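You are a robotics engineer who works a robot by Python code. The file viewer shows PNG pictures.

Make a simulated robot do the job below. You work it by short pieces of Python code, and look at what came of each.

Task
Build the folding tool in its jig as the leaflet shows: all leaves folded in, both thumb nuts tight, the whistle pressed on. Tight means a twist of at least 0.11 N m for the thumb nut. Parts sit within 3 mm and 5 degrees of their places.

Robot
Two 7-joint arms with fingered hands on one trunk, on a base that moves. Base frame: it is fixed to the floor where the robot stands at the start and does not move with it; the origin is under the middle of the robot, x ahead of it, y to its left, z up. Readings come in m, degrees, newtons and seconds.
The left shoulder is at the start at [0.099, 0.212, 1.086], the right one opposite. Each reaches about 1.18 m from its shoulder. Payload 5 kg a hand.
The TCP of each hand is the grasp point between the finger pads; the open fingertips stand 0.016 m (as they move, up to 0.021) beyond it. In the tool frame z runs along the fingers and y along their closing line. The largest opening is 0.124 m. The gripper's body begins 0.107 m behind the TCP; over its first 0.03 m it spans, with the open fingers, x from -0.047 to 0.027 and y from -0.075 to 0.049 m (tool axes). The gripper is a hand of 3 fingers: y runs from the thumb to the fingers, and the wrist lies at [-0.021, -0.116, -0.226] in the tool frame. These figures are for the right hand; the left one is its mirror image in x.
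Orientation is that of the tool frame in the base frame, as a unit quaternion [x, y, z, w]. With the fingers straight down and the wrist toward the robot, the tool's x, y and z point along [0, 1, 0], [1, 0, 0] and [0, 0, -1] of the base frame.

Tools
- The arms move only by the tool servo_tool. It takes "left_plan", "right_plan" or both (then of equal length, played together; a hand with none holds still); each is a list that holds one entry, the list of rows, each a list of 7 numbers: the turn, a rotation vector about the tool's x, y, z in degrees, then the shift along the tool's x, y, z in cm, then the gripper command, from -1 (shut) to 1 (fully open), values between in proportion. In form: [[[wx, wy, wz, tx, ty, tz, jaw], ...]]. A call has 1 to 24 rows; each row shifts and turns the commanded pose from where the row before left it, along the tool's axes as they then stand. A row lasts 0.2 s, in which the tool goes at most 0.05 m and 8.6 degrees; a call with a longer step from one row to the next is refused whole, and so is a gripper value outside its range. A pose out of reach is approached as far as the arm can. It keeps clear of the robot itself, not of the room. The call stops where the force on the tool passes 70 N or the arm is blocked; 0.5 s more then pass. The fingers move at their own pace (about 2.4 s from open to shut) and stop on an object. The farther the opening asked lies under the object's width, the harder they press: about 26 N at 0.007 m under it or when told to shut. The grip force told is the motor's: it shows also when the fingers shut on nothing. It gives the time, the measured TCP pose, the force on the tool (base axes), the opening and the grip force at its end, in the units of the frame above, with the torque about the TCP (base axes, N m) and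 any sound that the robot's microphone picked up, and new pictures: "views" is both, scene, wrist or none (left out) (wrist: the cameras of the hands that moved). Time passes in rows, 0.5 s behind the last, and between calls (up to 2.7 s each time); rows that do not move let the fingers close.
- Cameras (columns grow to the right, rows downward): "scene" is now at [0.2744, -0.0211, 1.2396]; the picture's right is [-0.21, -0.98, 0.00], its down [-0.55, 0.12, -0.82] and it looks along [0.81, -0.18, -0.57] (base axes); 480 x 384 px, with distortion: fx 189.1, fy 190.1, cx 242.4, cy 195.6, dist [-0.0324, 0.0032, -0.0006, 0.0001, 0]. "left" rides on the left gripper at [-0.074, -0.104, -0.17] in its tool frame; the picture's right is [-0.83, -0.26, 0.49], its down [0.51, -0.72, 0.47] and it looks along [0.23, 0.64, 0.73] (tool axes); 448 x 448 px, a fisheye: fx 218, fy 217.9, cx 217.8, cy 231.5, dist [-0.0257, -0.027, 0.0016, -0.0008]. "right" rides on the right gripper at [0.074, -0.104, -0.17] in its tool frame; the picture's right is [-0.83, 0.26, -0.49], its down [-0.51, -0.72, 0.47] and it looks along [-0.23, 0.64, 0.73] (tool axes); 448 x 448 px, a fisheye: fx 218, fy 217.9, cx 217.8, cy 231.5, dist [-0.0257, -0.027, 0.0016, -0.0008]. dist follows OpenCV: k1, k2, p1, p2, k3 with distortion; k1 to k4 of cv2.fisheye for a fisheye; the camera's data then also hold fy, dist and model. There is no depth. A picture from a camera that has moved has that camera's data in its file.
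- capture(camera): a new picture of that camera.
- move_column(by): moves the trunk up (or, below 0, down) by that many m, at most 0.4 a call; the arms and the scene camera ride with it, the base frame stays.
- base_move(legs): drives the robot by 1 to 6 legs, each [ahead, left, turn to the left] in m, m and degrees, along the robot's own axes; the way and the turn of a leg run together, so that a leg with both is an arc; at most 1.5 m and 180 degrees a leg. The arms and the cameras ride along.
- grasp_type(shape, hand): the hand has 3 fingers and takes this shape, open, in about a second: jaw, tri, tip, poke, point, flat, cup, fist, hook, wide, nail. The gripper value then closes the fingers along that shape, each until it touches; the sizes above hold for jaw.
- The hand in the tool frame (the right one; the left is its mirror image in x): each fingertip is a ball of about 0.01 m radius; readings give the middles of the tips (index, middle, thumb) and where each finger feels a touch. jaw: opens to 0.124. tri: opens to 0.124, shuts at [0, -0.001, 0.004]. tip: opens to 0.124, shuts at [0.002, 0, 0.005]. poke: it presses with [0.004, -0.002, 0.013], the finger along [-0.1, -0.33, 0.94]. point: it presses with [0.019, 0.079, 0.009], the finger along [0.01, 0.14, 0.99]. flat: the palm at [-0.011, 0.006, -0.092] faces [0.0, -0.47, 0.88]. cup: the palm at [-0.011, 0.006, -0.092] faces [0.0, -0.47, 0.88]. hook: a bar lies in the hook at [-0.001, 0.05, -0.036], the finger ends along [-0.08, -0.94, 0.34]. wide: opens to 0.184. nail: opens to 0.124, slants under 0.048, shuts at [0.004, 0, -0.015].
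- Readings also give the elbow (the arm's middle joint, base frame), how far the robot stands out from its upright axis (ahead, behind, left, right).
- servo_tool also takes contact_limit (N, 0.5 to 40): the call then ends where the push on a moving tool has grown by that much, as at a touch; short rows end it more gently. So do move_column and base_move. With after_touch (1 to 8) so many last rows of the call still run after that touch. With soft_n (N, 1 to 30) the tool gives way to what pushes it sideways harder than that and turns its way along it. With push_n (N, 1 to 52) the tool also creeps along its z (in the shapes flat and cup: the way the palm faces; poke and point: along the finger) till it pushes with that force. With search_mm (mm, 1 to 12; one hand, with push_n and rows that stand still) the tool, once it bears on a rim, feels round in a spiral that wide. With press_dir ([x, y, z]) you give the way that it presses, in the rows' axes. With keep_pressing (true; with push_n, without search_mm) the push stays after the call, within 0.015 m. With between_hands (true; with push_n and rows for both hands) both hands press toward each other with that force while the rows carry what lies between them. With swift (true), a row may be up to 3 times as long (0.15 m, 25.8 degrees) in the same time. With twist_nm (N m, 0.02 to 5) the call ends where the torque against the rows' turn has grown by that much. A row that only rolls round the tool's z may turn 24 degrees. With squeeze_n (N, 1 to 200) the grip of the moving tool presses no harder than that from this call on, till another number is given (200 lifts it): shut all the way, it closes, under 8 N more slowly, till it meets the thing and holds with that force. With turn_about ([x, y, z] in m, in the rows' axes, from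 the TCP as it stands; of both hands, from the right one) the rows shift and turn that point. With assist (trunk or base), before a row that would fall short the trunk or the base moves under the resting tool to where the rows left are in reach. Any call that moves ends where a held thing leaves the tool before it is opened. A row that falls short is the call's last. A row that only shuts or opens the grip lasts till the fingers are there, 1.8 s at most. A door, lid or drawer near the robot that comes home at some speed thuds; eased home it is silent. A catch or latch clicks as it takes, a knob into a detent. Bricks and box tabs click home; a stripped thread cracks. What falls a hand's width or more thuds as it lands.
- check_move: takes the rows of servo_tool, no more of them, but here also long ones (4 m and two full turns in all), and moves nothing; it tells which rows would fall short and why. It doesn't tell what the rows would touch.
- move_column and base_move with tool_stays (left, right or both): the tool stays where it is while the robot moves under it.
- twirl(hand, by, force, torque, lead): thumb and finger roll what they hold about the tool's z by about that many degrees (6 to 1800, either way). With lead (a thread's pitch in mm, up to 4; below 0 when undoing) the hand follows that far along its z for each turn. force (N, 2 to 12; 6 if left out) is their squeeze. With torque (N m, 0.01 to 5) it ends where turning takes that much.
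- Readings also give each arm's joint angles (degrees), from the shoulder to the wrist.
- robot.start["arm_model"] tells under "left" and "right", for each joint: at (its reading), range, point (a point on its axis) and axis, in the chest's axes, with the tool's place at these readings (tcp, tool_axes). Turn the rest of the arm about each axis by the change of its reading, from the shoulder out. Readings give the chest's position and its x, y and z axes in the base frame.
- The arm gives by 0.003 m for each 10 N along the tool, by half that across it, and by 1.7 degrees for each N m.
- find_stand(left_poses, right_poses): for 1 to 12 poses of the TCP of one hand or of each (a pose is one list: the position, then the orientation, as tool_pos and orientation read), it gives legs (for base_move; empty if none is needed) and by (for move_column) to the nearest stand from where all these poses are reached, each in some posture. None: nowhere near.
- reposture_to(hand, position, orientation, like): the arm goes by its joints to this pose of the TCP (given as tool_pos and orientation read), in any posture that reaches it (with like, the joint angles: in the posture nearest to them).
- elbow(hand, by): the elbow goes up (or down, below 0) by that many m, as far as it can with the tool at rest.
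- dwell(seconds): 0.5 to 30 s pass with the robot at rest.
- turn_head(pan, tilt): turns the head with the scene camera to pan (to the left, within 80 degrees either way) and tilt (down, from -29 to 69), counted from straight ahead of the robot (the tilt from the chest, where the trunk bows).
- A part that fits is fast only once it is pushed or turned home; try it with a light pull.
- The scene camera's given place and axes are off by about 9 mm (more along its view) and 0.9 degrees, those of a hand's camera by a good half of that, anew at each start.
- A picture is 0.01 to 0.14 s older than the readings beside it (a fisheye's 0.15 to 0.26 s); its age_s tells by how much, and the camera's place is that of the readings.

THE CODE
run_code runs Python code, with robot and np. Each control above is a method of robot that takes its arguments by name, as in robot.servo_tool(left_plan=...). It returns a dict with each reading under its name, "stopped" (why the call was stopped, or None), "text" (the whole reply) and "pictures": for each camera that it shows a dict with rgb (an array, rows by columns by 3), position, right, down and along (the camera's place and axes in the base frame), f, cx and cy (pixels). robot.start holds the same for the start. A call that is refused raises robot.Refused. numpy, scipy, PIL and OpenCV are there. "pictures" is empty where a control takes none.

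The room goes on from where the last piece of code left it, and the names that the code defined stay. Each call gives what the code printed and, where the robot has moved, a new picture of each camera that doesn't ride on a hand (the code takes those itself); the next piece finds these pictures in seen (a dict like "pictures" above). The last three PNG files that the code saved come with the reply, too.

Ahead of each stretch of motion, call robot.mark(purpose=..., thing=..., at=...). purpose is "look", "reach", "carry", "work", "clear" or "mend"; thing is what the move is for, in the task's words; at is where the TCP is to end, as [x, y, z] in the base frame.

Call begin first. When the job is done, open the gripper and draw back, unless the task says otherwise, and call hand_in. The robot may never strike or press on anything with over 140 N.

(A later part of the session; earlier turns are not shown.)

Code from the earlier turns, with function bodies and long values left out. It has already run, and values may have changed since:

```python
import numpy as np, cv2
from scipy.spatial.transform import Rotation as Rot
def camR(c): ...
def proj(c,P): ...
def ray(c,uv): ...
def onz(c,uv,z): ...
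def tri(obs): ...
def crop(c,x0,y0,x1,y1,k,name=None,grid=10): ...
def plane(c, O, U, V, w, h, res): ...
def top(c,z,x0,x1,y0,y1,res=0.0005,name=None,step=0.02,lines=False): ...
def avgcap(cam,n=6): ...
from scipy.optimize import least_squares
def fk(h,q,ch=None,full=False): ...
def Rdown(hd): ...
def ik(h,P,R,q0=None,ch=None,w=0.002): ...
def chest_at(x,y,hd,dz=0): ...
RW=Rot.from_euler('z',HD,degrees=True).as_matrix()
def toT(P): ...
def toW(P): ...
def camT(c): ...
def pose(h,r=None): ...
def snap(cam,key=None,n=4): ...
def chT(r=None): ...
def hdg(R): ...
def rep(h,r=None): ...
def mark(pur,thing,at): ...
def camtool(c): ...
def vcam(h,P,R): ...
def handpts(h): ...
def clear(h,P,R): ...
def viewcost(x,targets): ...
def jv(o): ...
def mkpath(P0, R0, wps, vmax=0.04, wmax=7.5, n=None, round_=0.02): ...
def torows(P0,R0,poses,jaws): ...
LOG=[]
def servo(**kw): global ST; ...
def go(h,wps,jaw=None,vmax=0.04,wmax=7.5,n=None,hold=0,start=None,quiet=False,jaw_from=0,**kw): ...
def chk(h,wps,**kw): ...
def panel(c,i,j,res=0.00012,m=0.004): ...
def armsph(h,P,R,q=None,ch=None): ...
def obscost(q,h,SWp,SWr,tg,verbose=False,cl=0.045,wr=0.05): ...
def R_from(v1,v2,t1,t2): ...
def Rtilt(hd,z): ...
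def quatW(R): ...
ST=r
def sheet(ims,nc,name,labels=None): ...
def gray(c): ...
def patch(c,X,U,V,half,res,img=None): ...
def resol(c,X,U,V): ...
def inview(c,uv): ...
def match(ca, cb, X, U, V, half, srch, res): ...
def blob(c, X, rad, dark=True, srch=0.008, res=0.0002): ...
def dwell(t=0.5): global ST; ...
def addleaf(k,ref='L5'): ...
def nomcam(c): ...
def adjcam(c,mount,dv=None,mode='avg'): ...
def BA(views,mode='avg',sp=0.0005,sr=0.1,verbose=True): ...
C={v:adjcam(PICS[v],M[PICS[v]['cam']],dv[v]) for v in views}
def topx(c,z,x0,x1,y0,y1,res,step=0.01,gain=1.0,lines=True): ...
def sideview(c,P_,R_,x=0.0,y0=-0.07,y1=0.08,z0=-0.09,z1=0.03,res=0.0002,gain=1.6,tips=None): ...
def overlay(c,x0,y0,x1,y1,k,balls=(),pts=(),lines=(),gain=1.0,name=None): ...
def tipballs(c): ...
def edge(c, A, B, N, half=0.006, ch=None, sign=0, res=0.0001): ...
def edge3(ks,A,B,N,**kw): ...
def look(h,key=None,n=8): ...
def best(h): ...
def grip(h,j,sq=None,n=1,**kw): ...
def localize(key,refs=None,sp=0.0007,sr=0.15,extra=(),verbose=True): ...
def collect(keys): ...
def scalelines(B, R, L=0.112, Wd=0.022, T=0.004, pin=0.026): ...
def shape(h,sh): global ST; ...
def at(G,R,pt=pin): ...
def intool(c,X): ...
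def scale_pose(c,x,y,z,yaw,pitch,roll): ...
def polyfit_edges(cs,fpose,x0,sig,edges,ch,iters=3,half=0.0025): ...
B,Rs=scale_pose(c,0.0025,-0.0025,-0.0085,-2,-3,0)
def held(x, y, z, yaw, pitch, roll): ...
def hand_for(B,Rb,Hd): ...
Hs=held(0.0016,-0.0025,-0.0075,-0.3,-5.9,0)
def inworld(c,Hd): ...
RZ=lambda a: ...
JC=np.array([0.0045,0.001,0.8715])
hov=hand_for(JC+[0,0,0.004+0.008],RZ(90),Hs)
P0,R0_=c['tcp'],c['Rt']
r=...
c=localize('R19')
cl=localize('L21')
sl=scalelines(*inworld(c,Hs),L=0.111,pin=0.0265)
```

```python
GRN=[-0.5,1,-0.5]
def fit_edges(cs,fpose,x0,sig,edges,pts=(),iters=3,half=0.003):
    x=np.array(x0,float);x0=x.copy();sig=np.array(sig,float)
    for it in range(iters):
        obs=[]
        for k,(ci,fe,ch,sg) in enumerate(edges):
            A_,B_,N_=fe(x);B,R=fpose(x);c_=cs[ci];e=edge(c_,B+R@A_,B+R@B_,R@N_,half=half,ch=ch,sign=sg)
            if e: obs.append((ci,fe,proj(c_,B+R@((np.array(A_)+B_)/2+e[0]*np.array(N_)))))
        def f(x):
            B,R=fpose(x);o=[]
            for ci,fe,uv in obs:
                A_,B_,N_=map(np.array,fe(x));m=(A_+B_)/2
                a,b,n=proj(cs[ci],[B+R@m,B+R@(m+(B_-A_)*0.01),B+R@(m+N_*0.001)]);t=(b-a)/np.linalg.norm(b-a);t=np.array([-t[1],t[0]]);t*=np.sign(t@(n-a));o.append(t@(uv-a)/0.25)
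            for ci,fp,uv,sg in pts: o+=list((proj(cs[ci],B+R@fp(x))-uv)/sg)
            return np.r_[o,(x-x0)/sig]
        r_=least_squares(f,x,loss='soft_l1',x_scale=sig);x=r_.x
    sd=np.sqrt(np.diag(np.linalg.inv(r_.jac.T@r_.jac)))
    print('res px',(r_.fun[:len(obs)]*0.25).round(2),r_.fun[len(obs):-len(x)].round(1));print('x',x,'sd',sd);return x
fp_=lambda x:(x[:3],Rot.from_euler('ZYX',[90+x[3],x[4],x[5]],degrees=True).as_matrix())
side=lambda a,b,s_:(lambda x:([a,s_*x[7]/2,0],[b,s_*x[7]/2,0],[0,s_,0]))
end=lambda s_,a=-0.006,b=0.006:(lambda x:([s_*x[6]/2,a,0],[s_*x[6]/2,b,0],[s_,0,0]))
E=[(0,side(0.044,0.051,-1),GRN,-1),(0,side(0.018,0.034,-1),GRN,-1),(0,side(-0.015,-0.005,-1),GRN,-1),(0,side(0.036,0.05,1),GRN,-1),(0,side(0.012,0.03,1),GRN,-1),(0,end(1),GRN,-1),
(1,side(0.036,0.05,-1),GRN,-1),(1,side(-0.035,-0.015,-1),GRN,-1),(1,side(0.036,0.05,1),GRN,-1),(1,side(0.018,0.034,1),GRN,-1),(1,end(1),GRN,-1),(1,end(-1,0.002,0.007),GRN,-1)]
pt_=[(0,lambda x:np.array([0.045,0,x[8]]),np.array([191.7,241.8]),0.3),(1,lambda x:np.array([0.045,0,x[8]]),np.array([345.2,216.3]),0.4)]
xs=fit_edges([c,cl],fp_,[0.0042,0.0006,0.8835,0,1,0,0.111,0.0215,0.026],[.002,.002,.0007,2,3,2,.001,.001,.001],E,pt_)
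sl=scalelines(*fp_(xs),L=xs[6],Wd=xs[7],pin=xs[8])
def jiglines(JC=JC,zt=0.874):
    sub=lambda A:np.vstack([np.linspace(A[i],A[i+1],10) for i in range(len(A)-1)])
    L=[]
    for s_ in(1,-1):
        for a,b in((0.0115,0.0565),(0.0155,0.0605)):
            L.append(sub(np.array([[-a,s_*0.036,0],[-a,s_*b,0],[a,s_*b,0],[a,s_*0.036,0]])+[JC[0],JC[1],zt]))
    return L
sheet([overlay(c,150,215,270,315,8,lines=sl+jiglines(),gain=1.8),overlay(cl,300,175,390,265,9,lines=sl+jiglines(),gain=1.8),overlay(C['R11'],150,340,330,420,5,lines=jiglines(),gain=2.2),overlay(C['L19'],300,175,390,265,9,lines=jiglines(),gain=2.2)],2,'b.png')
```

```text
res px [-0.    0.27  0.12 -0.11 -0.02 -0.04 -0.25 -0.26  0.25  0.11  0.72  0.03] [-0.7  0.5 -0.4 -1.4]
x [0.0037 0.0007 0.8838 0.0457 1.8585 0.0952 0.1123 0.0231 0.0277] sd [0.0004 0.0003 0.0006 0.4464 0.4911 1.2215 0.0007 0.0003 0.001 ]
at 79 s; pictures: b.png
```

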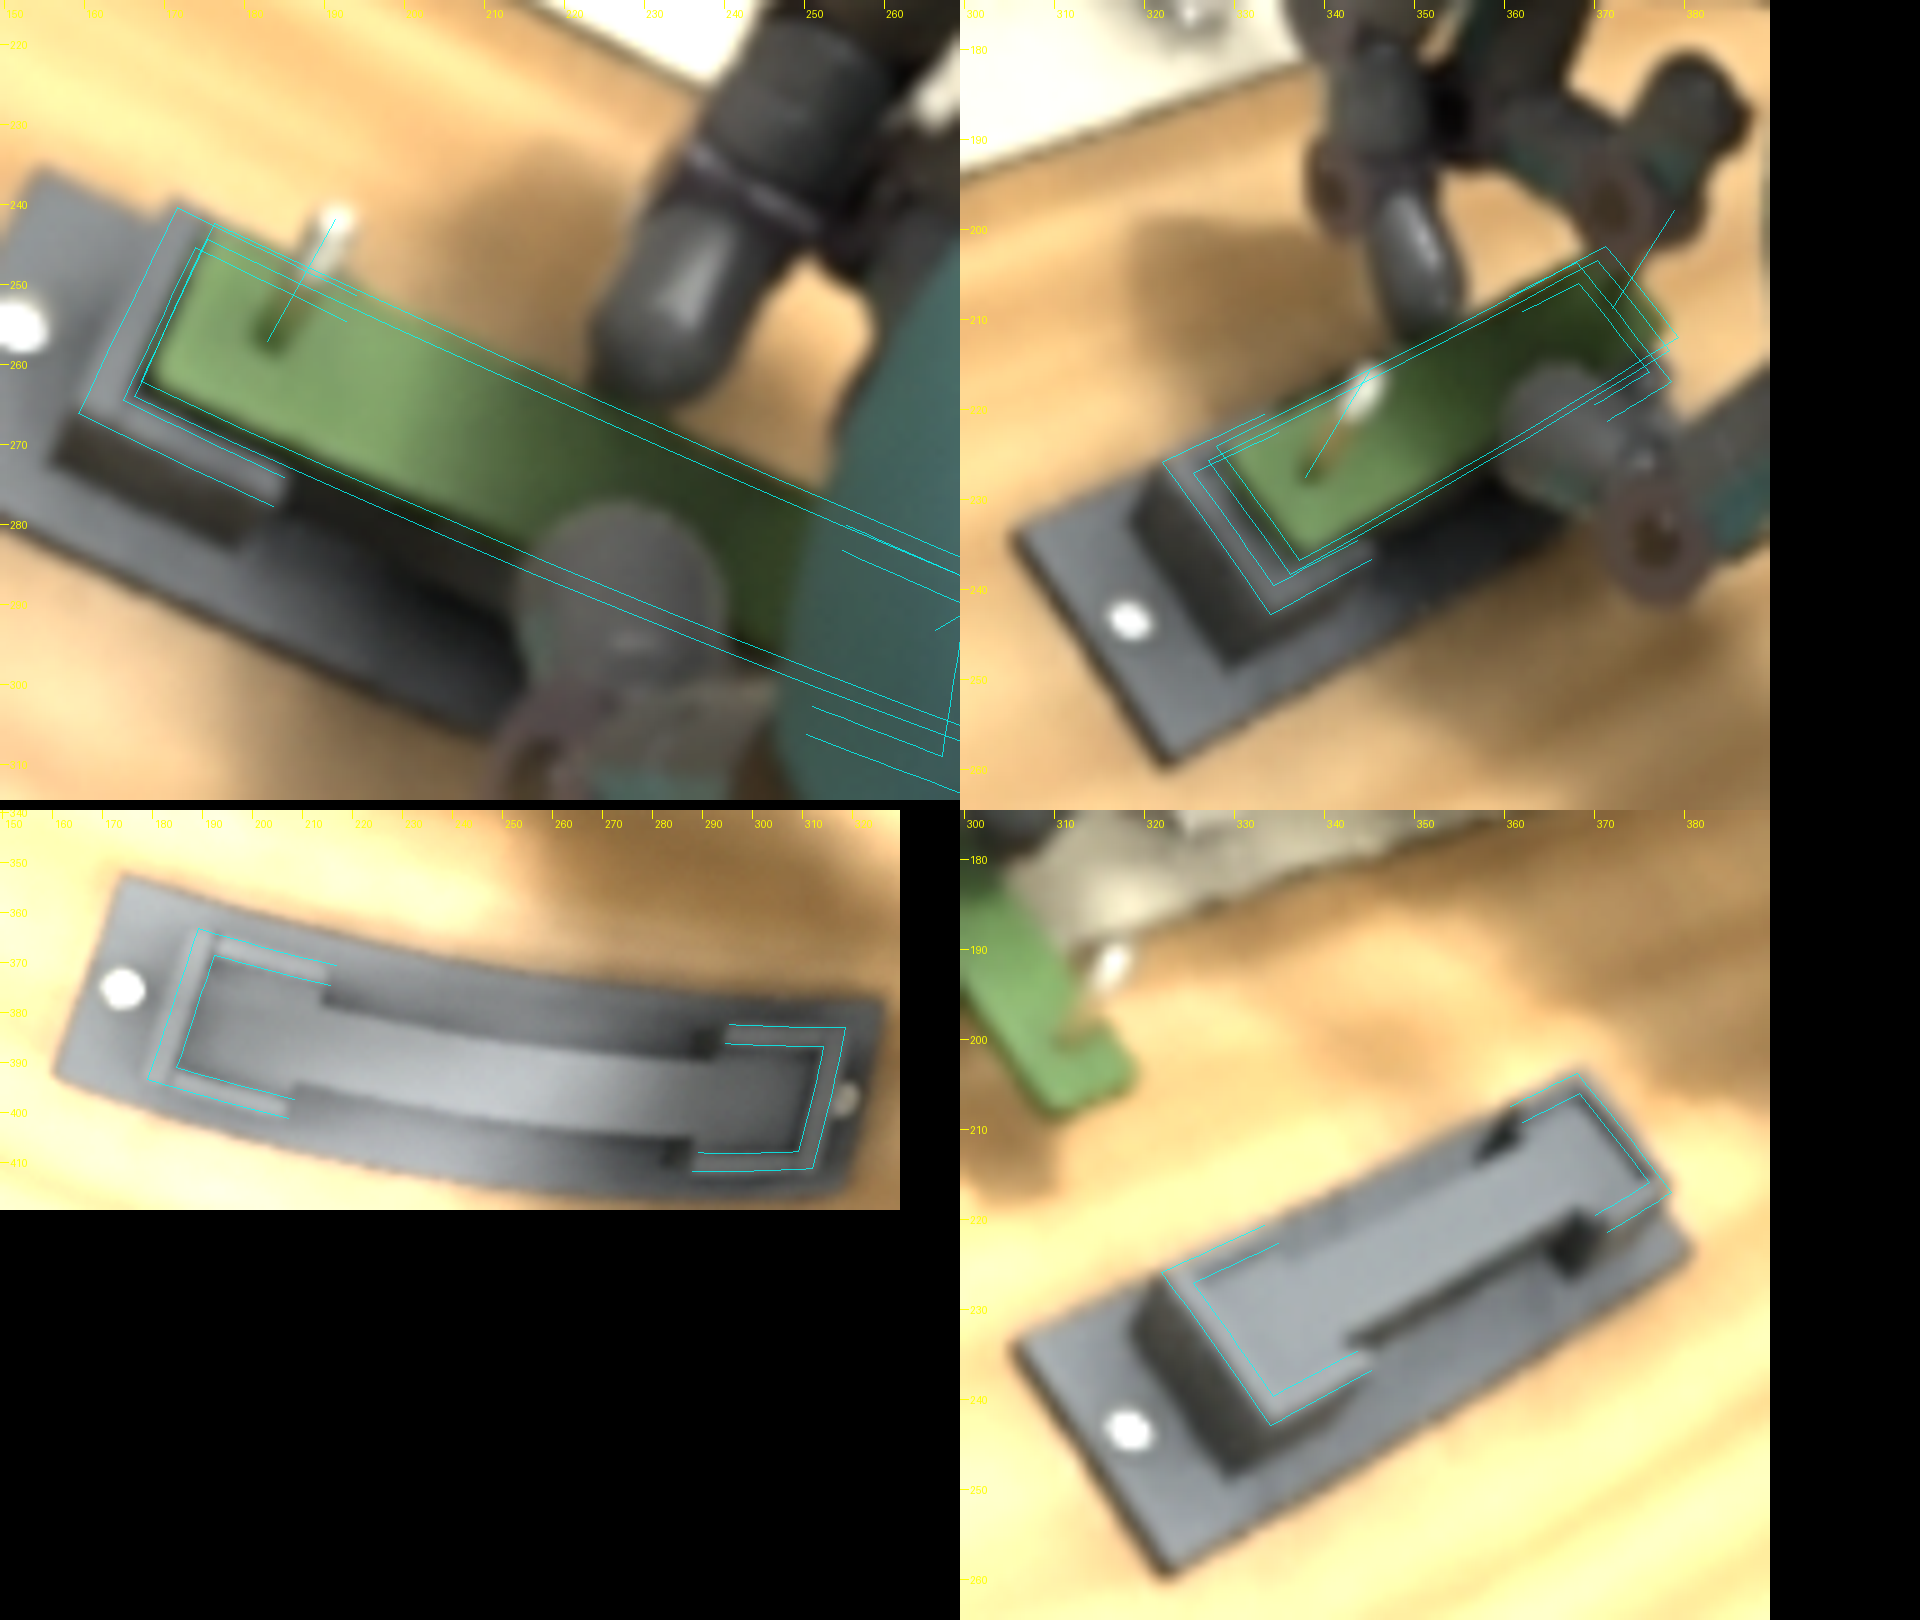

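```python
def nudge(h,d,rot=(0,0,0),about=None,n=None,jaw=None,cur=None,hold=0,**kw):
    # small move in table axes; rot in degrees about a point
    P0,R0_=cur or pose(h);dR=Rot.from_rotvec(np.radians(rot)).as_matrix();a=P0 if about is None else np.array(about)
    P1=a+dR@(P0-a)+np.array(d);n=n or max(1,int(np.ceil(max(np.linalg.norm(d)/0.003,np.linalg.norm(rot)/3))))
    r=go(h,[(P1,dR@R0_)],start=(P0,R0_),n=n,jaw=jaw,hold=hold,quiet=True,**kw);rep(h);return r
NK=[30]
def both(h='right',dw=True):
    if dw: dwell()
    NK[0]+=1;o='left' if h=='right' else 'right';ka,kb=h[0].upper()+str(NK[0]),o[0].upper()+str(NK[0])
    look(h,ka);look(o,kb);print('touch',ST.get(h+'_touch'),'tips',ST[h+'_fingertips'][::2],'open',ST[h+'_opening'],'meanF',None if ST.get(h+'_mean force') is None else (np.array(ST[h+'_mean force'])@RW).round(1));return localize(ka),localize(kb)
r=nudge('right',[0.0003,0,-0.006],n=4,contact_limit=2.5)
c,cl=both()
pt_=[]
xs=fit_edges([c,cl],fp_,[0.004,0.0007,0.8778,0,1.8,0,0.1123,0.0231,0.026],[.002,.002,.0007,2,3,2,.0003,.0003,.001],E,pt_)
sheet([overlay(c,150,215,270,315,8,gain=1.8),overlay(cl,300,175,390,265,9,gain=1.8)],2,'b.png')
```

```text
right t 80.6 P [0.0071 0.0011 0.871 ] hd -0.5 z [ 0.005  0.106 -0.994] F [-0.2 -0.4  0. ] M [-0.009 -0.004  0.01 ] open 0.014 g 9.0 q [88.7, 37.0, -76.1, 121.7, 32.3, -86.1, 81.3] stop None
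touch [[-0.0009, 0.0081, -0.0055], None, [-0.0025, -0.0137, -0.0058]] tips [[0.0049, 0.0154, -0.0136], [0.0025, -0.0208, -0.0157]] open 0.014 meanF [-0.3  0.1 -0.3]
R31 leaf pts 67 rms 0.11 {'jsL': [-0.1, -0.4], 'nutL': [0.0, 0.0], 'l1n': [-0.1, 0.0], 'l1f': [0.0, -0.1]} d [ 0.5   0.57 -0.37] [0.05 0.15 0.06] tcp [0.0074 0.0004 0.8698]
L31 leaf pts 92 rms 0.08 {'jsL': [-0.2, -0.2], 'nutL': [-0.1, -0.2], 'l2n': [-0.0, 0.2], 'l1f': [0.1, -0.0], 'tsf': [0.5, 0.1]} d [-0.19  0.35 -0.61] [-0.03 -0.02 -0.01] tcp [-0.0022  0.2325  0.9125]
res px [ 0.02 -0.06  0.46 -0.21  0.08 -0.04 -0.36 -0.2  -0.15  0.18  0.06 -0.06] []
x [ 0.0042  0.0011  0.8778 -0.6241  1.5544  0.3475  0.1123  0.023   0.026 ] sd [0.0003 0.0003 0.0004 0.4988 0.4677 1.3823 0.0003 0.0003 0.001 ]
at 81 s; pictures: scene, b.png
```

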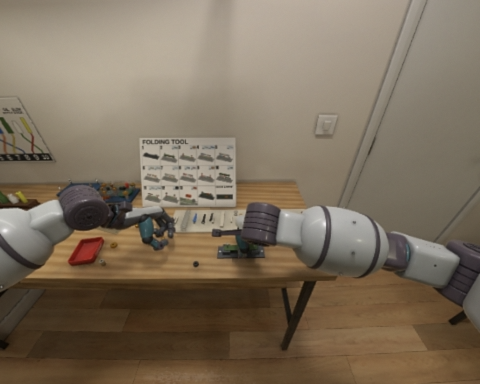

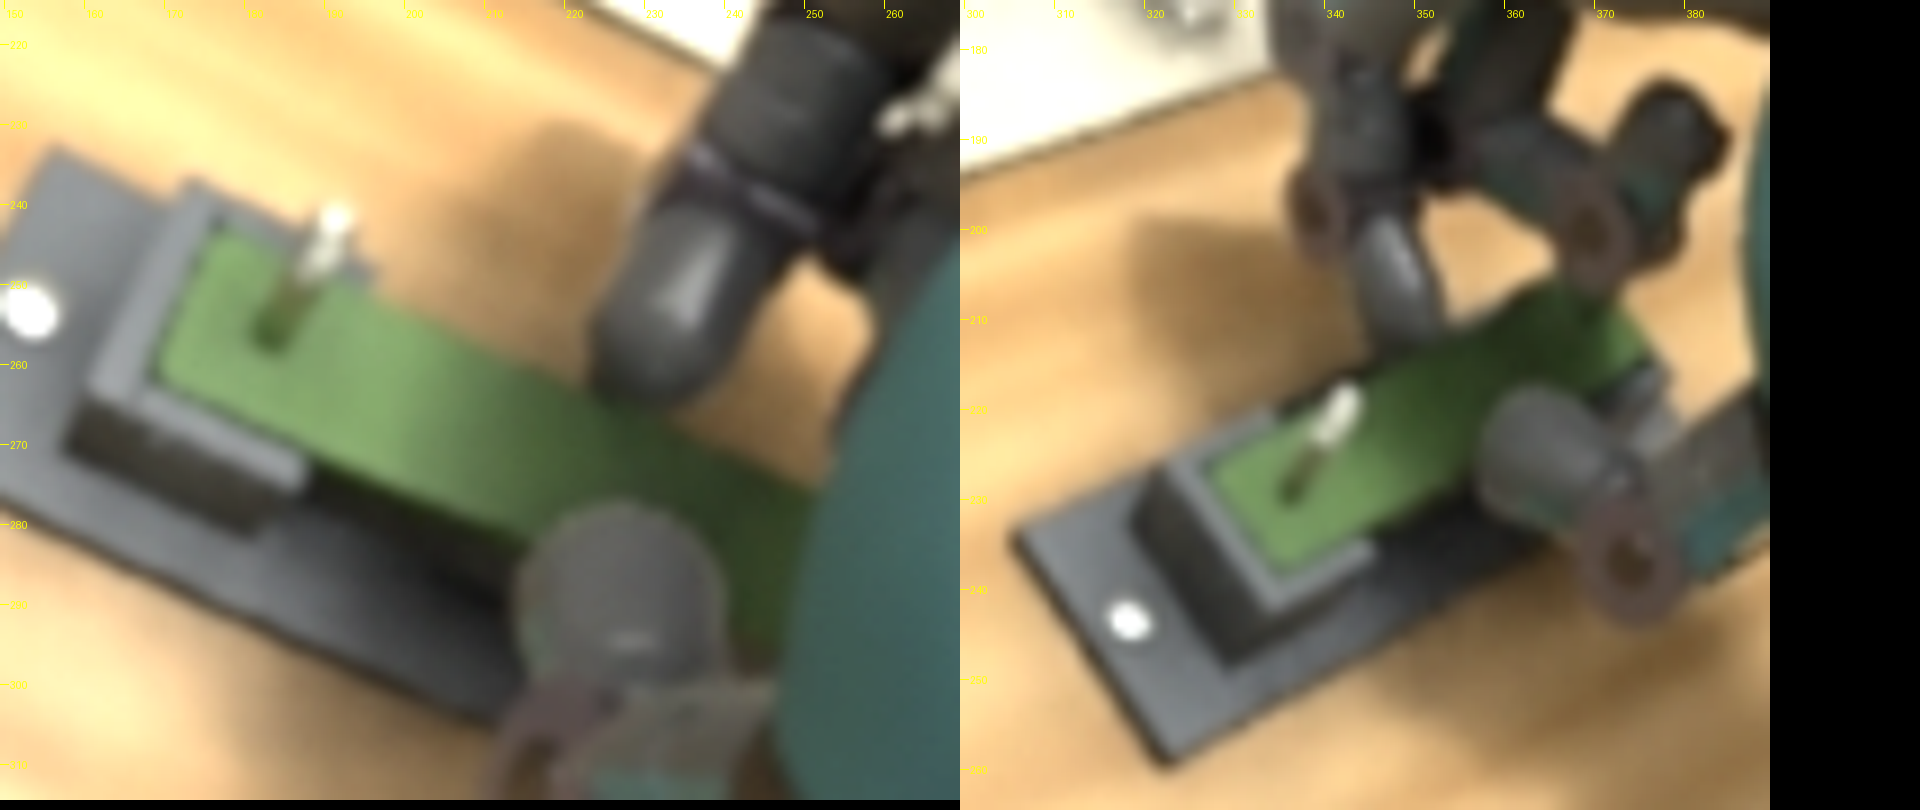

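```python
r=nudge('right',[0,0.0004,-0.004],rot=[1.2,0,0.2],about=[0.0045,0.001,0.876],n=6,contact_limit=2)
c,cl=both()
xs=fit_edges([c,cl],fp_,[0.004,0.0007,0.8755,0,0.5,0,0.1123,0.0231,0.026],[.002,.002,.0007,2,3,2,.0003,.0003,.001],E,pt_)
sheet([overlay(c,150,215,270,315,8,gain=1.8),overlay(cl,300,175,390,265,9,gain=1.8)],2,'b.png')
```

```text
right t 82.2 P [0.0071 0.001  0.871 ] hd -0.5 z [ 0.005  0.106 -0.994] F [ 0.4 -0.2  0.4] M [ 0.019  0.007 -0.02 ] open 0.014 g 9.0 q [88.7, 37.0, -76.1, 121.7, 32.3, -86.1, 81.3] stop stopped in row 3 (right hand): the force on the tool changed by as much as was asked; the commanded pose now lies on the row's line, as far along as the tool got
touch [[-0.001, 0.0083, -0.0059], None, [-0.0029, -0.014, -0.0068]] tips [[0.0049, 0.0154, -0.0136], [0.0025, -0.0208, -0.0157]] open 0.014 meanF [-0.7 -0.2  0. ]
R32 leaf pts 68 rms 0.11 {'jsL': [-0.1, -0.4], 'nutL': [0.1, 0.0], 'l1n': [-0.1, -0.0], 'l1f': [0.1, 0.0]} d [ 0.47  0.56 -0.4 ] [0.05 0.15 0.05] tcp [0.0074 0.0004 0.8698]
L32 leaf pts 92 rms 0.08 {'jsL': [-0.2, -0.1], 'nutL': [-0.1, -0.2], 'l2n': [-0.0, 0.1], 'l1f': [0.1, -0.0], 'tsf': [0.5, 0.1]} d [-0.21  0.36 -0.56] [-0.03 -0.02 -0.01] tcp [-0.0022  0.2325  0.9125]
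res px [-0.17 -0.    0.24 -0.52  0.18  0.07  0.02 -0.23  0.3  -0.28 -0.1   0.06] []
x [0.0048 0.001  0.8772 0.4235 1.274  1.0634 0.1123 0.023  0.026 ] sd [0.0004 0.0003 0.0005 0.4961 0.48   1.5504 0.0003 0.0003 0.001 ]
at 83 s; pictures: scene, b.png
```

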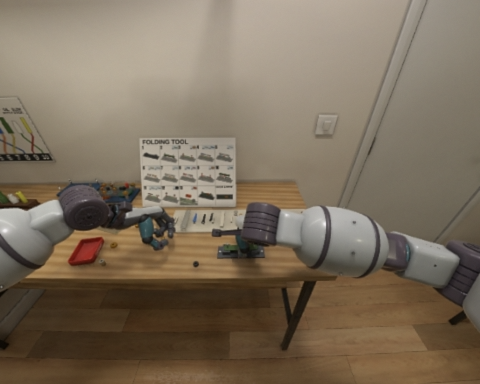

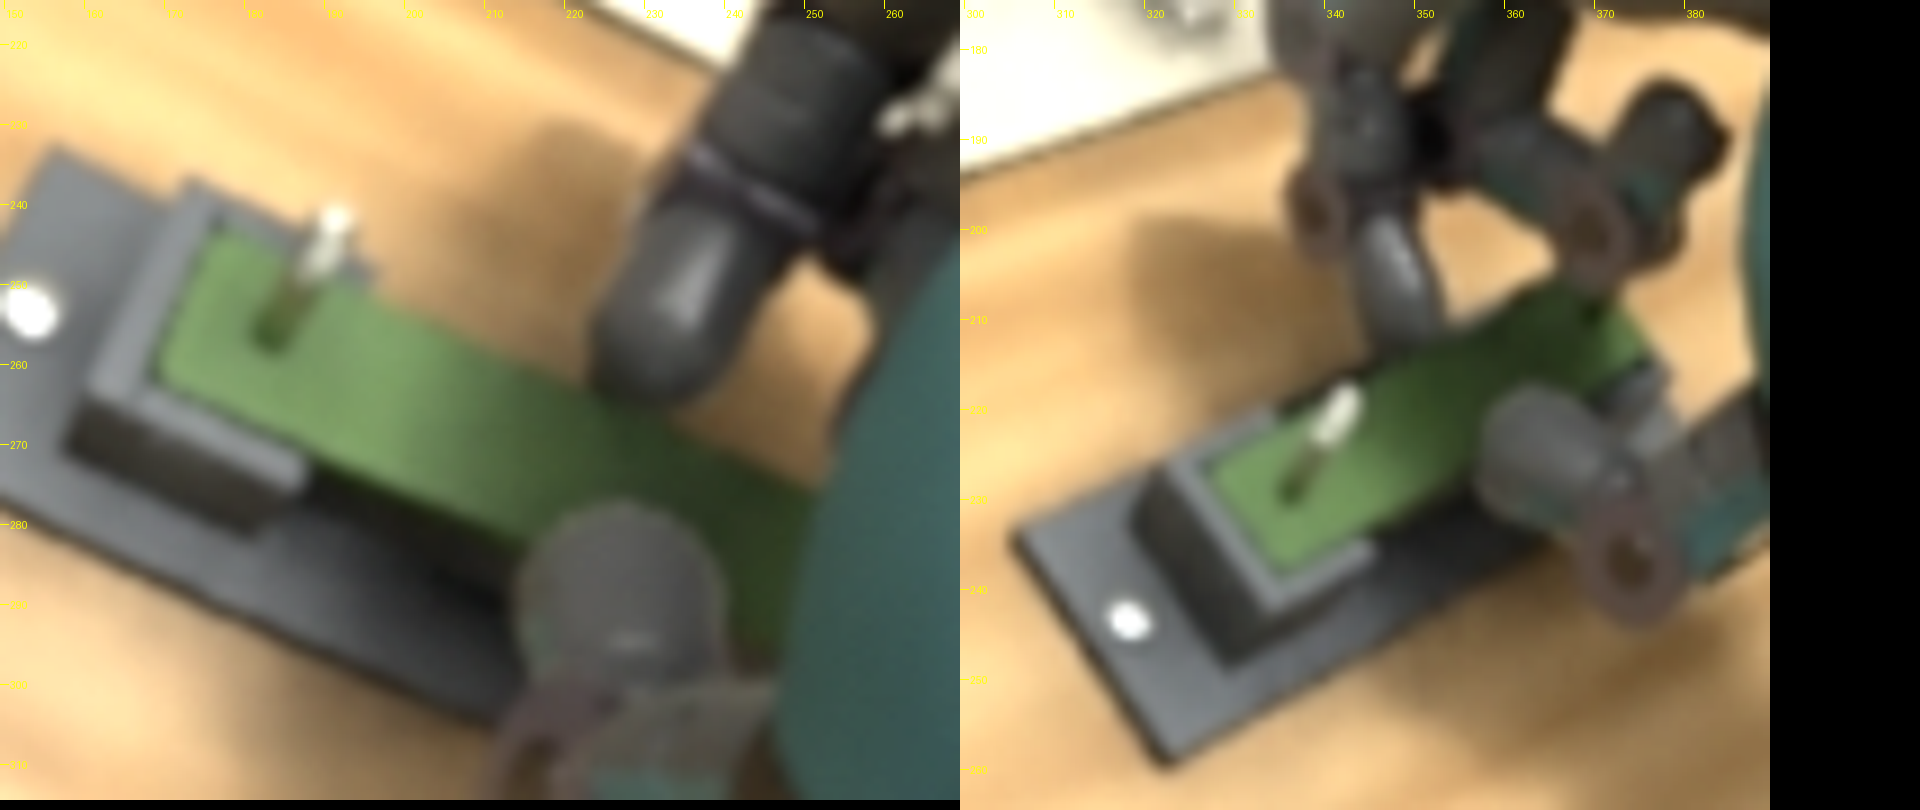

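```python
r=nudge('right',[0,0.0012,0],n=3,hold=3,push_n=2)
c,cl=both()
xs=fit_edges([c,cl],fp_,[0.004,0.0007,0.8755,0,0.5,0,0.1123,0.0231,0.026],[.002,.002,.0007,2,3,2,.0003,.0003,.001],E,pt_)
sheet([overlay(c,150,215,270,315,8,gain=1.8),overlay(cl,300,175,390,265,9,gain=1.8)],2,'b.png')
```

```text
right t 84.0 P [0.0071 0.0011 0.871 ] hd -0.5 z [ 0.005  0.106 -0.994] F [-0.8 -1.   0.3] M [ 0.019  0.007 -0.02 ] open 0.014 g 9.1 q [88.7, 37.0, -76.0, 121.7, 32.3, -86.2, 81.3] stop None
touch [[-0.0021, 0.0076, -0.0066], None, [-0.0034, -0.0141, -0.0069]] tips [[0.0049, 0.0154, -0.0136], [0.0025, -0.0208, -0.0157]] open 0.014 meanF [-0.3 -0.9  0. ]
R33 leaf pts 68 rms 0.11 {'jsL': [-0.1, -0.4], 'nutL': [0.0, 0.0], 'l1n': [-0.1, -0.0], 'l1f': [0.1, 0.1]} d [ 0.45  0.53 -0.42] [0.05 0.15 0.05] tcp [0.0074 0.0005 0.8698]
L33 leaf pts 92 rms 0.08 {'jsL': [-0.2, -0.1], 'nutL': [-0.0, -0.2], 'l2n': [-0.0, 0.2], 'l1f': [0.0, -0.0], 'tsf': [0.5, 0.1]} d [-0.22  0.3  -0.54] [-0.03 -0.01 -0.  ] tcp [-0.0023  0.2324  0.9126]
res px [-0.   -0.15  1.31 -0.2   0.07  0.05 -0.13 -0.29 -0.05  0.06 -0.07  0.06] []
x [ 0.0042  0.0011  0.8777 -0.3395  1.2592  1.0565  0.1123  0.023   0.026 ] sd [0.0004 0.0003 0.0005 0.5584 0.4663 1.5122 0.0003 0.0003 0.001 ]
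at 85 s; pictures: scene, b.png
```

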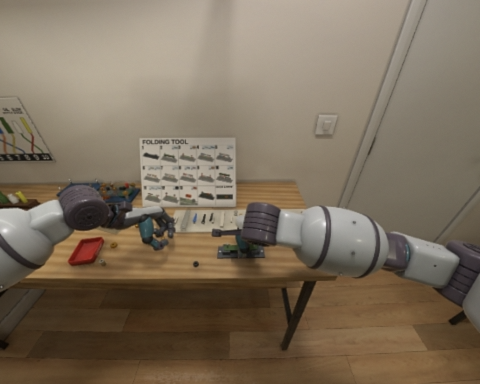

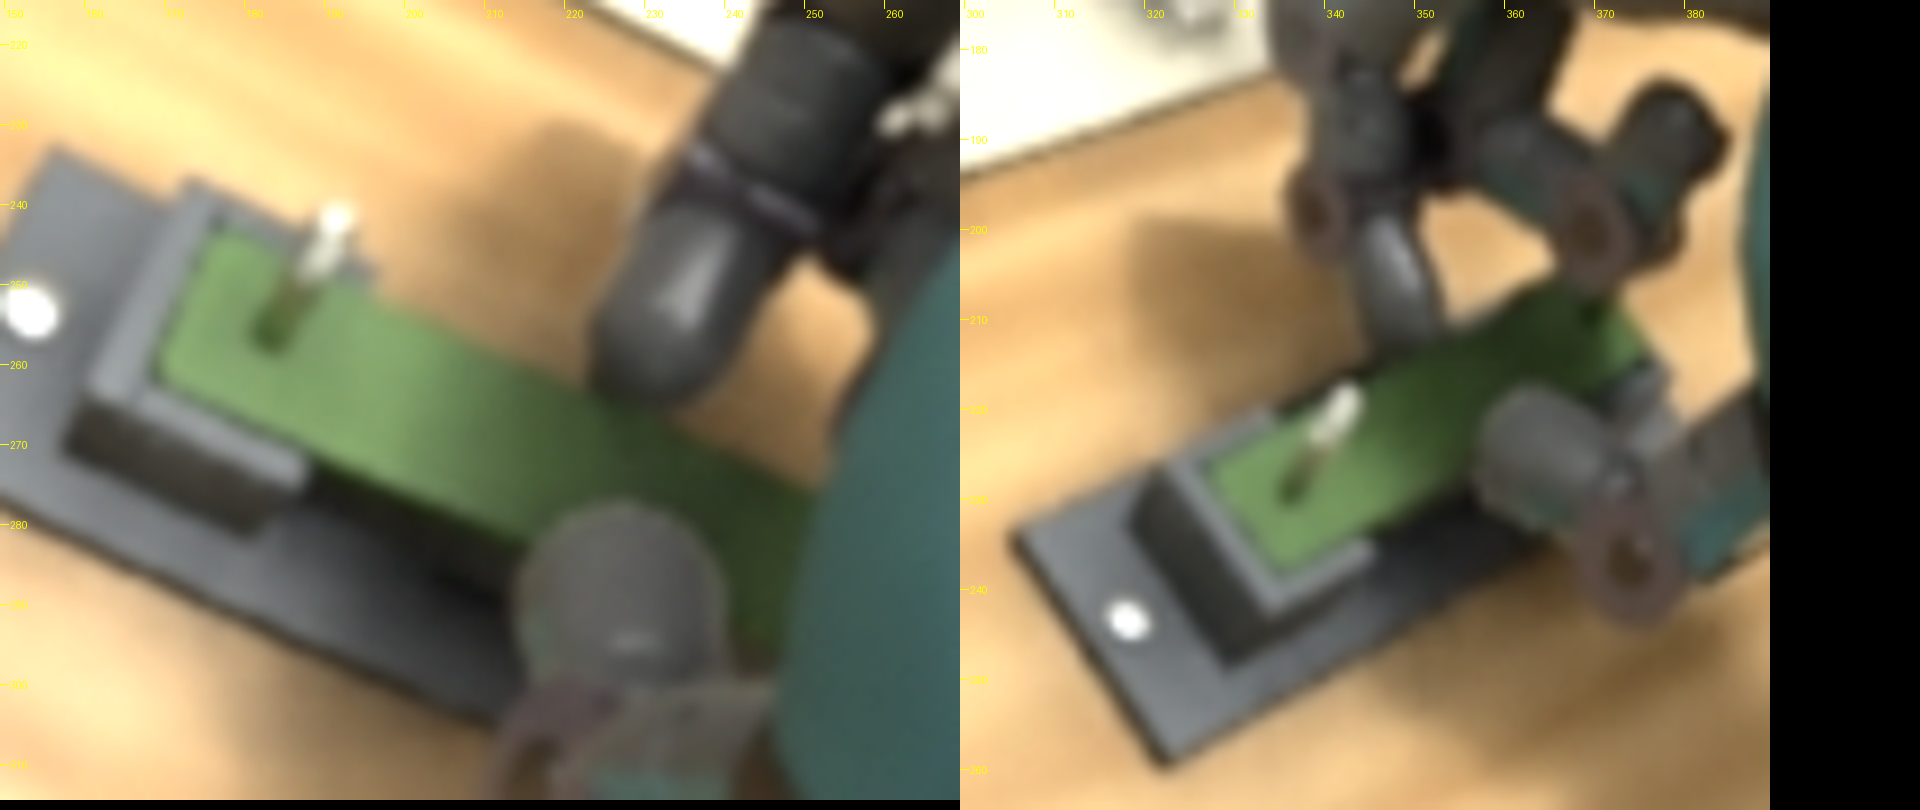

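```python
def bright(c,uv,r=2.5,p=3):
    g=cv2.resize(gray(c)[int(uv[1])-8:int(uv[1])+9,int(uv[0])-8:int(uv[0])+9],None,fx=8,fy=8,interpolation=cv2.INTER_CUBIC)
    yy,xx=np.mgrid[:g.shape[0],:g.shape[1]];xx=(xx+.5)/8-.5+int(uv[0])-8;yy=(yy+.5)/8-.5+int(uv[1])-8
    m=np.hypot(xx-uv[0],yy-uv[1])<r;w=np.maximum(g-g[m].min(),0)**p*m;w=w*(w>0.5*w.max());return np.array([(w*xx).sum(),(w*yy).sum()])/w.sum()
a=bright(c,(191.6,241.8));b=bright(cl,(342.5,218.7),1.5);print(a,b,tri([(c,a),(cl,b)]))
print(tri([(c,(183,256.3)),(cl,(336.5,228.7))]))
cs_=snap('scene',n=16)
sheet([overlay(c,155,228,205,278,16,gain=1.4),overlay(cl,315,210,355,250,20,gain=1.4),overlay(cl,355,195,385,225,26,gain=2.2),overlay(C['L19'],355,195,385,225,26,gain=2.2)],2,'a.png')
crop(np.clip(cs_['rgb']*1.8,0,255).astype(np.uint8),210,230,275,265,18,'b.png')
print(LOG[-1][1]['text']);print(LOG[-2][1]['text'][-400:])
```

```text
[191.557  241.8234] [342.2855 219.3649] (array([0.0042, 0.0474, 0.903 ]), [array([-0.5,  0.6]), array([-0. , -0.5])])
(array([0.0035, 0.0468, 0.8796]), [array([ 0.3, -0.4]), array([0. , 0.3])])
t: 84.0
left_tool_pos: [0.7131, 0.2371, 0.9131]
left_orientation: [0.827, 0.512, -0.222, 0.062]
left_contact_force: [0.3, -0.8, -0.8]
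left_mean force: [0.36, 0.42, 0.02]
left_ft_torque: [0.01, 0.05, -0.01]
left_opening: 0.015
left_gripper_force: 0.1
left_shape: nail
left_fingertips: [[-0.0056, 0.0174, -0.0149], [0.0131, -0.0043, -0.0569], [-0.0025, -0.0184, -0.0162]]
left_joint angles: [67.8, 67.1, -45.7, 119.6, 70.6, -57.7, 48.7]
left_elbow: [0.4728, 0.7724, 1.0853]
right_tool_pos: [0.637, 0.0184, 0.871]
right_orientation: [0.828, 0.559, 0.045, -0.028]
right_contact_force: [-1.1, -0.6, 0.3]
right_mean force: [-0.28, -1.84, 2.12]
right_ft_torque: [0.02, 0.0, -0.02]
right_opening: 0.014
right_gripper_force: 9.1
right_shape: nail
right_fingertips: [[0.0049, 0.0154, -0.0136], [-0.0123, -0.0032, -0.0708], [0.0025, -0.0208, -0.0157]]
right_touch: [[-0.0006, 0.0079, -0.0066], -, [-0.003, -0.014, -0.0059]]
right_joint angles: [88.7, 37.0, -76.0, 121.7, 32.3, -86.2, 81.3]
right_elbow: [0.2572, -0.338, 1.0439]
right joints allow a turn about the tool's z of: [90.0, -240.0]
trunk travel left (down, up): [-0.425, 0.138]
robot x, y, heading: [0.0301, 0.2585, -21.5]
stands out: [0.723, 0.262, 0.735, 0.555]
chest position: [0.0808, 0.2384, 1.2399]
chest axes: [[0.8223, -0.3251, -0.4671], [0.3677, 0.93, 0.0001], [0.4344, -0.1718, 0.8842]]
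head pan, tilt: [-0.1, 36.0]
 y, heading: [0.0301, 0.2585, -21.5]
stands out: [0.723, 0.262, 0.735, 0.555]
chest position: [0.0809, 0.2385, 1.2399]
chest axes: [[0.8223, -0.3251, -0.4671], [0.3677, 0.9299, 0.0], [0.4344, -0.1718, 0.8842]]
head pan, tilt: [-0.1, 36.0]
stopped in row 3 (right hand): the force on the tool changed by as much as was asked; the commanded pose now lies on the row's line, as far along as the tool got
at 85 s; pictures: a.png, b.png
```

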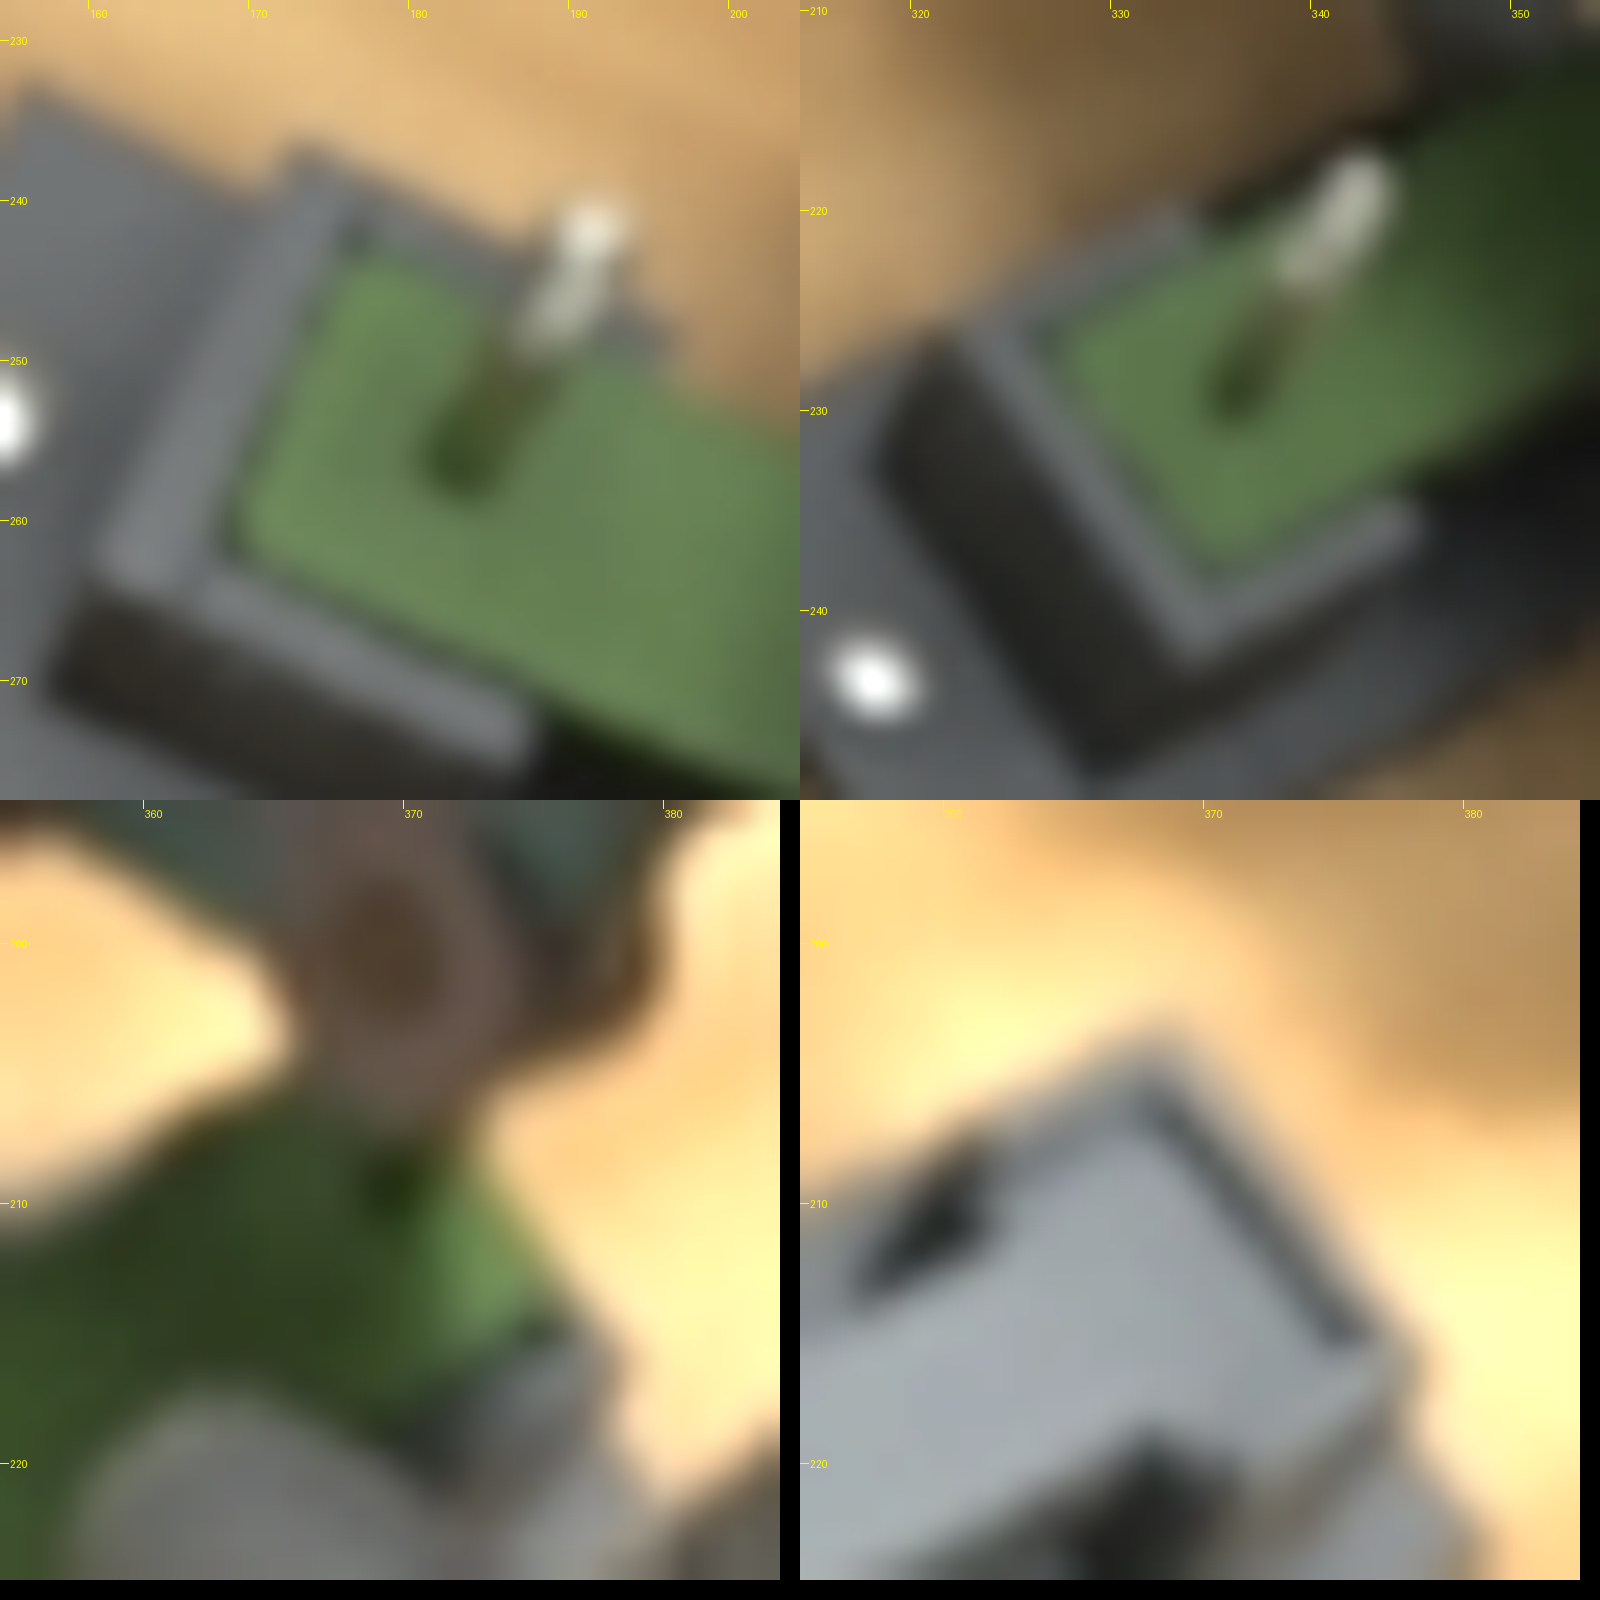

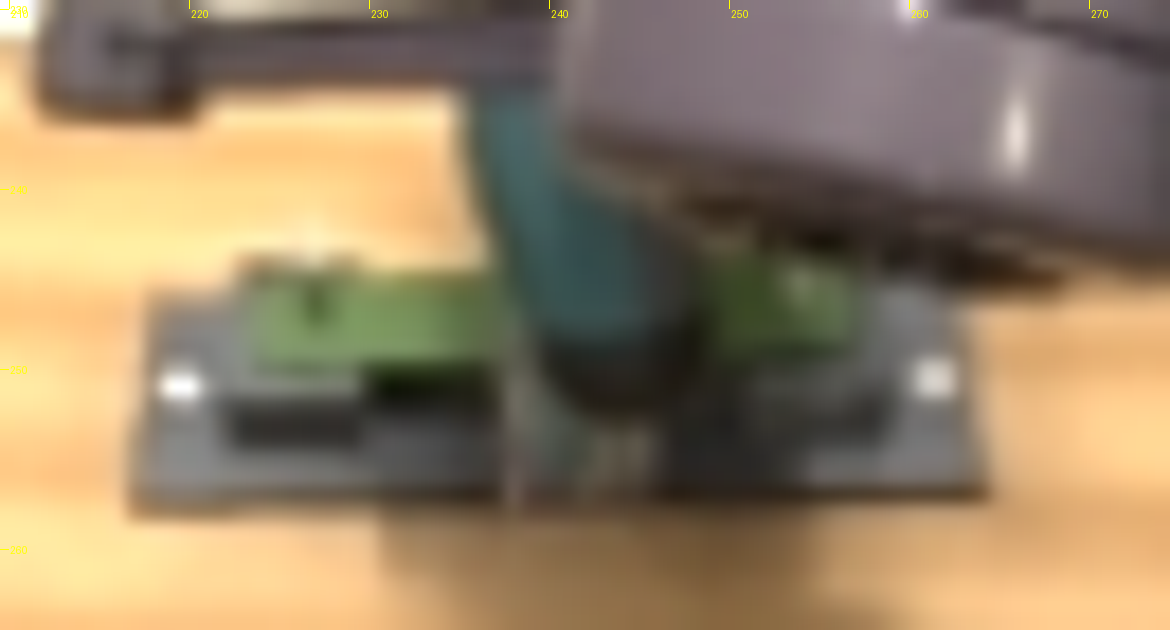

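```python
def ony(c,uv,y): v=ray(c,uv);o=c['position'];return o+v*(y-o[1])/v[1]
def dark(c,uv,r=2.0):
    c2=dict(c);c2['g']=255-gray(c);return bright(c2,uv,r)
for k in('L31','L32','L33'):
    a=dark(C[k],(336.3,229.3));b=dark(C[k],(369.6,209.4),1.6);print(a,b,ony(C[k],a,0.0475),ony(C[k],b,-0.0425))
im=np.mean([C[k]['rgb'].astype(float) for k in('L31','L32','L33')],0);cm=dict(cl);cm['rgb']=im.astype(np.uint8);cm.pop('g',None)
sheet([topx(cm,z,-0.02,0.03,-0.075,0.075,0.0001,gain=2.2,step=0.005) for z in(0.876,0.878)],1,'a.png')
```

```text
[336.4623 228.9198] [369.1609 209.4948] [0.0036 0.0475 0.8802] [ 0.0068 -0.0425  0.8807]
[336.4517 228.9423] [369.6198 209.3248] [0.0035 0.0475 0.8802] [ 0.0062 -0.0425  0.8818]
[336.4681 228.8958] [369.473  209.4176] [0.0035 0.0475 0.8805] [ 0.0063 -0.0425  0.8815]
at 85 s; pictures: a.png
```

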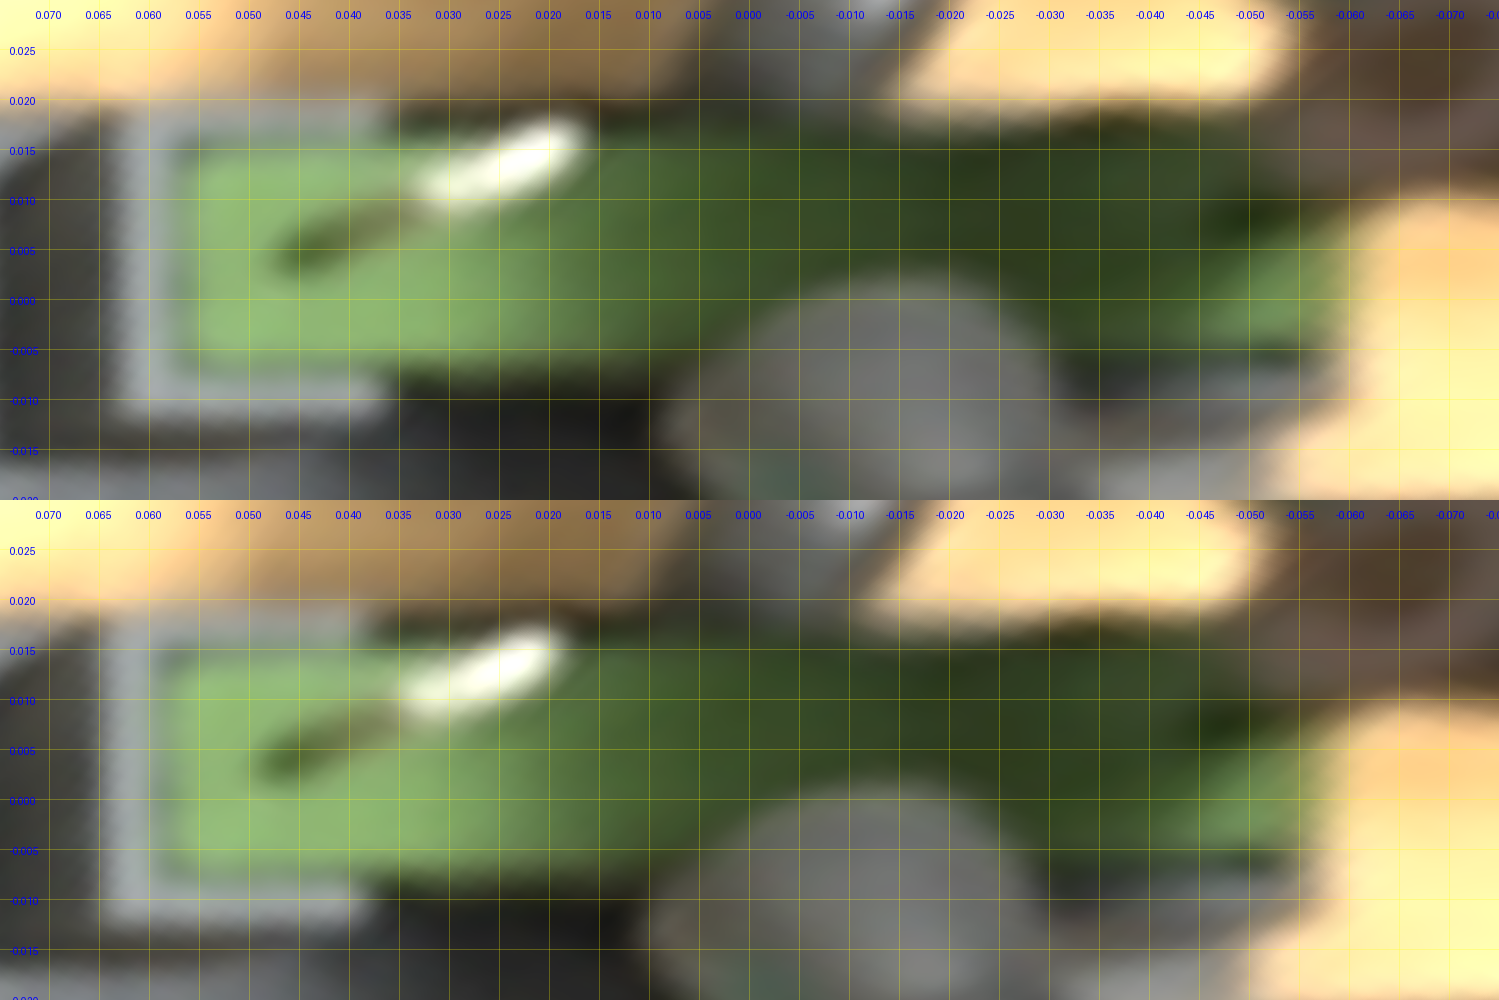

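```python
r=nudge('right',[0,-0.0004,0.0003],rot=[0,0,-1.4],about=[0.0045,0.054,0.876],n=2,hold=1)
r=servo(right_plan=[[[0,0,0,0,0,0,-1]]*6],push_n=2);rep('right');print(r.get('right_mean force'))
c,cl=both()
sheet([overlay(c,150,215,270,315,8,gain=1.8),overlay(cl,300,175,390,265,9,gain=1.8),topx(cl,0.876,-0.02,0.03,-0.075,0.075,0.00016,gain=2.2,step=0.005)],2,'b.png')
```

```text
right t 85.2 P [ 0.0068 -0.      0.8695] hd -1.8 z [ 0.007  0.107 -0.994] F [ 3.8 -0.3 -0.2] M [0.002 0.022 0.04 ] open 0.0134 g 9.9 q [88.5, 36.7, -75.9, 121.9, 31.9, -87.2, 82.4] stop None
right t 86.6 P [0.0068 0.0011 0.8687] hd -1.8 z [ 0.007  0.107 -0.994] F [ 3.8 -0.1  0.7] M [0.011 0.026 0.   ] open 0.0134 g 8.8 q [88.4, 36.7, -76.0, 121.8, 31.7, -87.2, 82.4] stop None
[3.14, -1.16, 0.57]
touch [[-0.0005, 0.0076, -0.0057], None, [-0.0024, -0.0144, -0.0053]] tips [[0.0049, 0.0154, -0.0136], [0.0025, -0.0208, -0.0157]] open 0.0134 meanF [3.3 0.2 0.5]
R34 leaf pts 68 rms 0.11 {'jsL': [-0.1, -0.5], 'nutL': [0.2, 0.0], 'l1n': [-0.3, -0.1]} d [ 0.56 -0.46 -0.07] [-0.    0.08  0.04] tcp [0.0068 0.0007 0.868 ]
L34 leaf pts 92 rms 0.08 {'jsL': [-0.2, -0.1], 'nutL': [-0.1, -0.1], 'l2n': [-0.1, 0.1], 'l1f': [0.2, -0.2], 'tsf': [0.5, 0.0]} d [-0.24  0.37 -0.59] [-0.03 -0.01 -0.02] tcp [-0.002   0.2325  0.9123]
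at 87 s; pictures: scene, b.png
```

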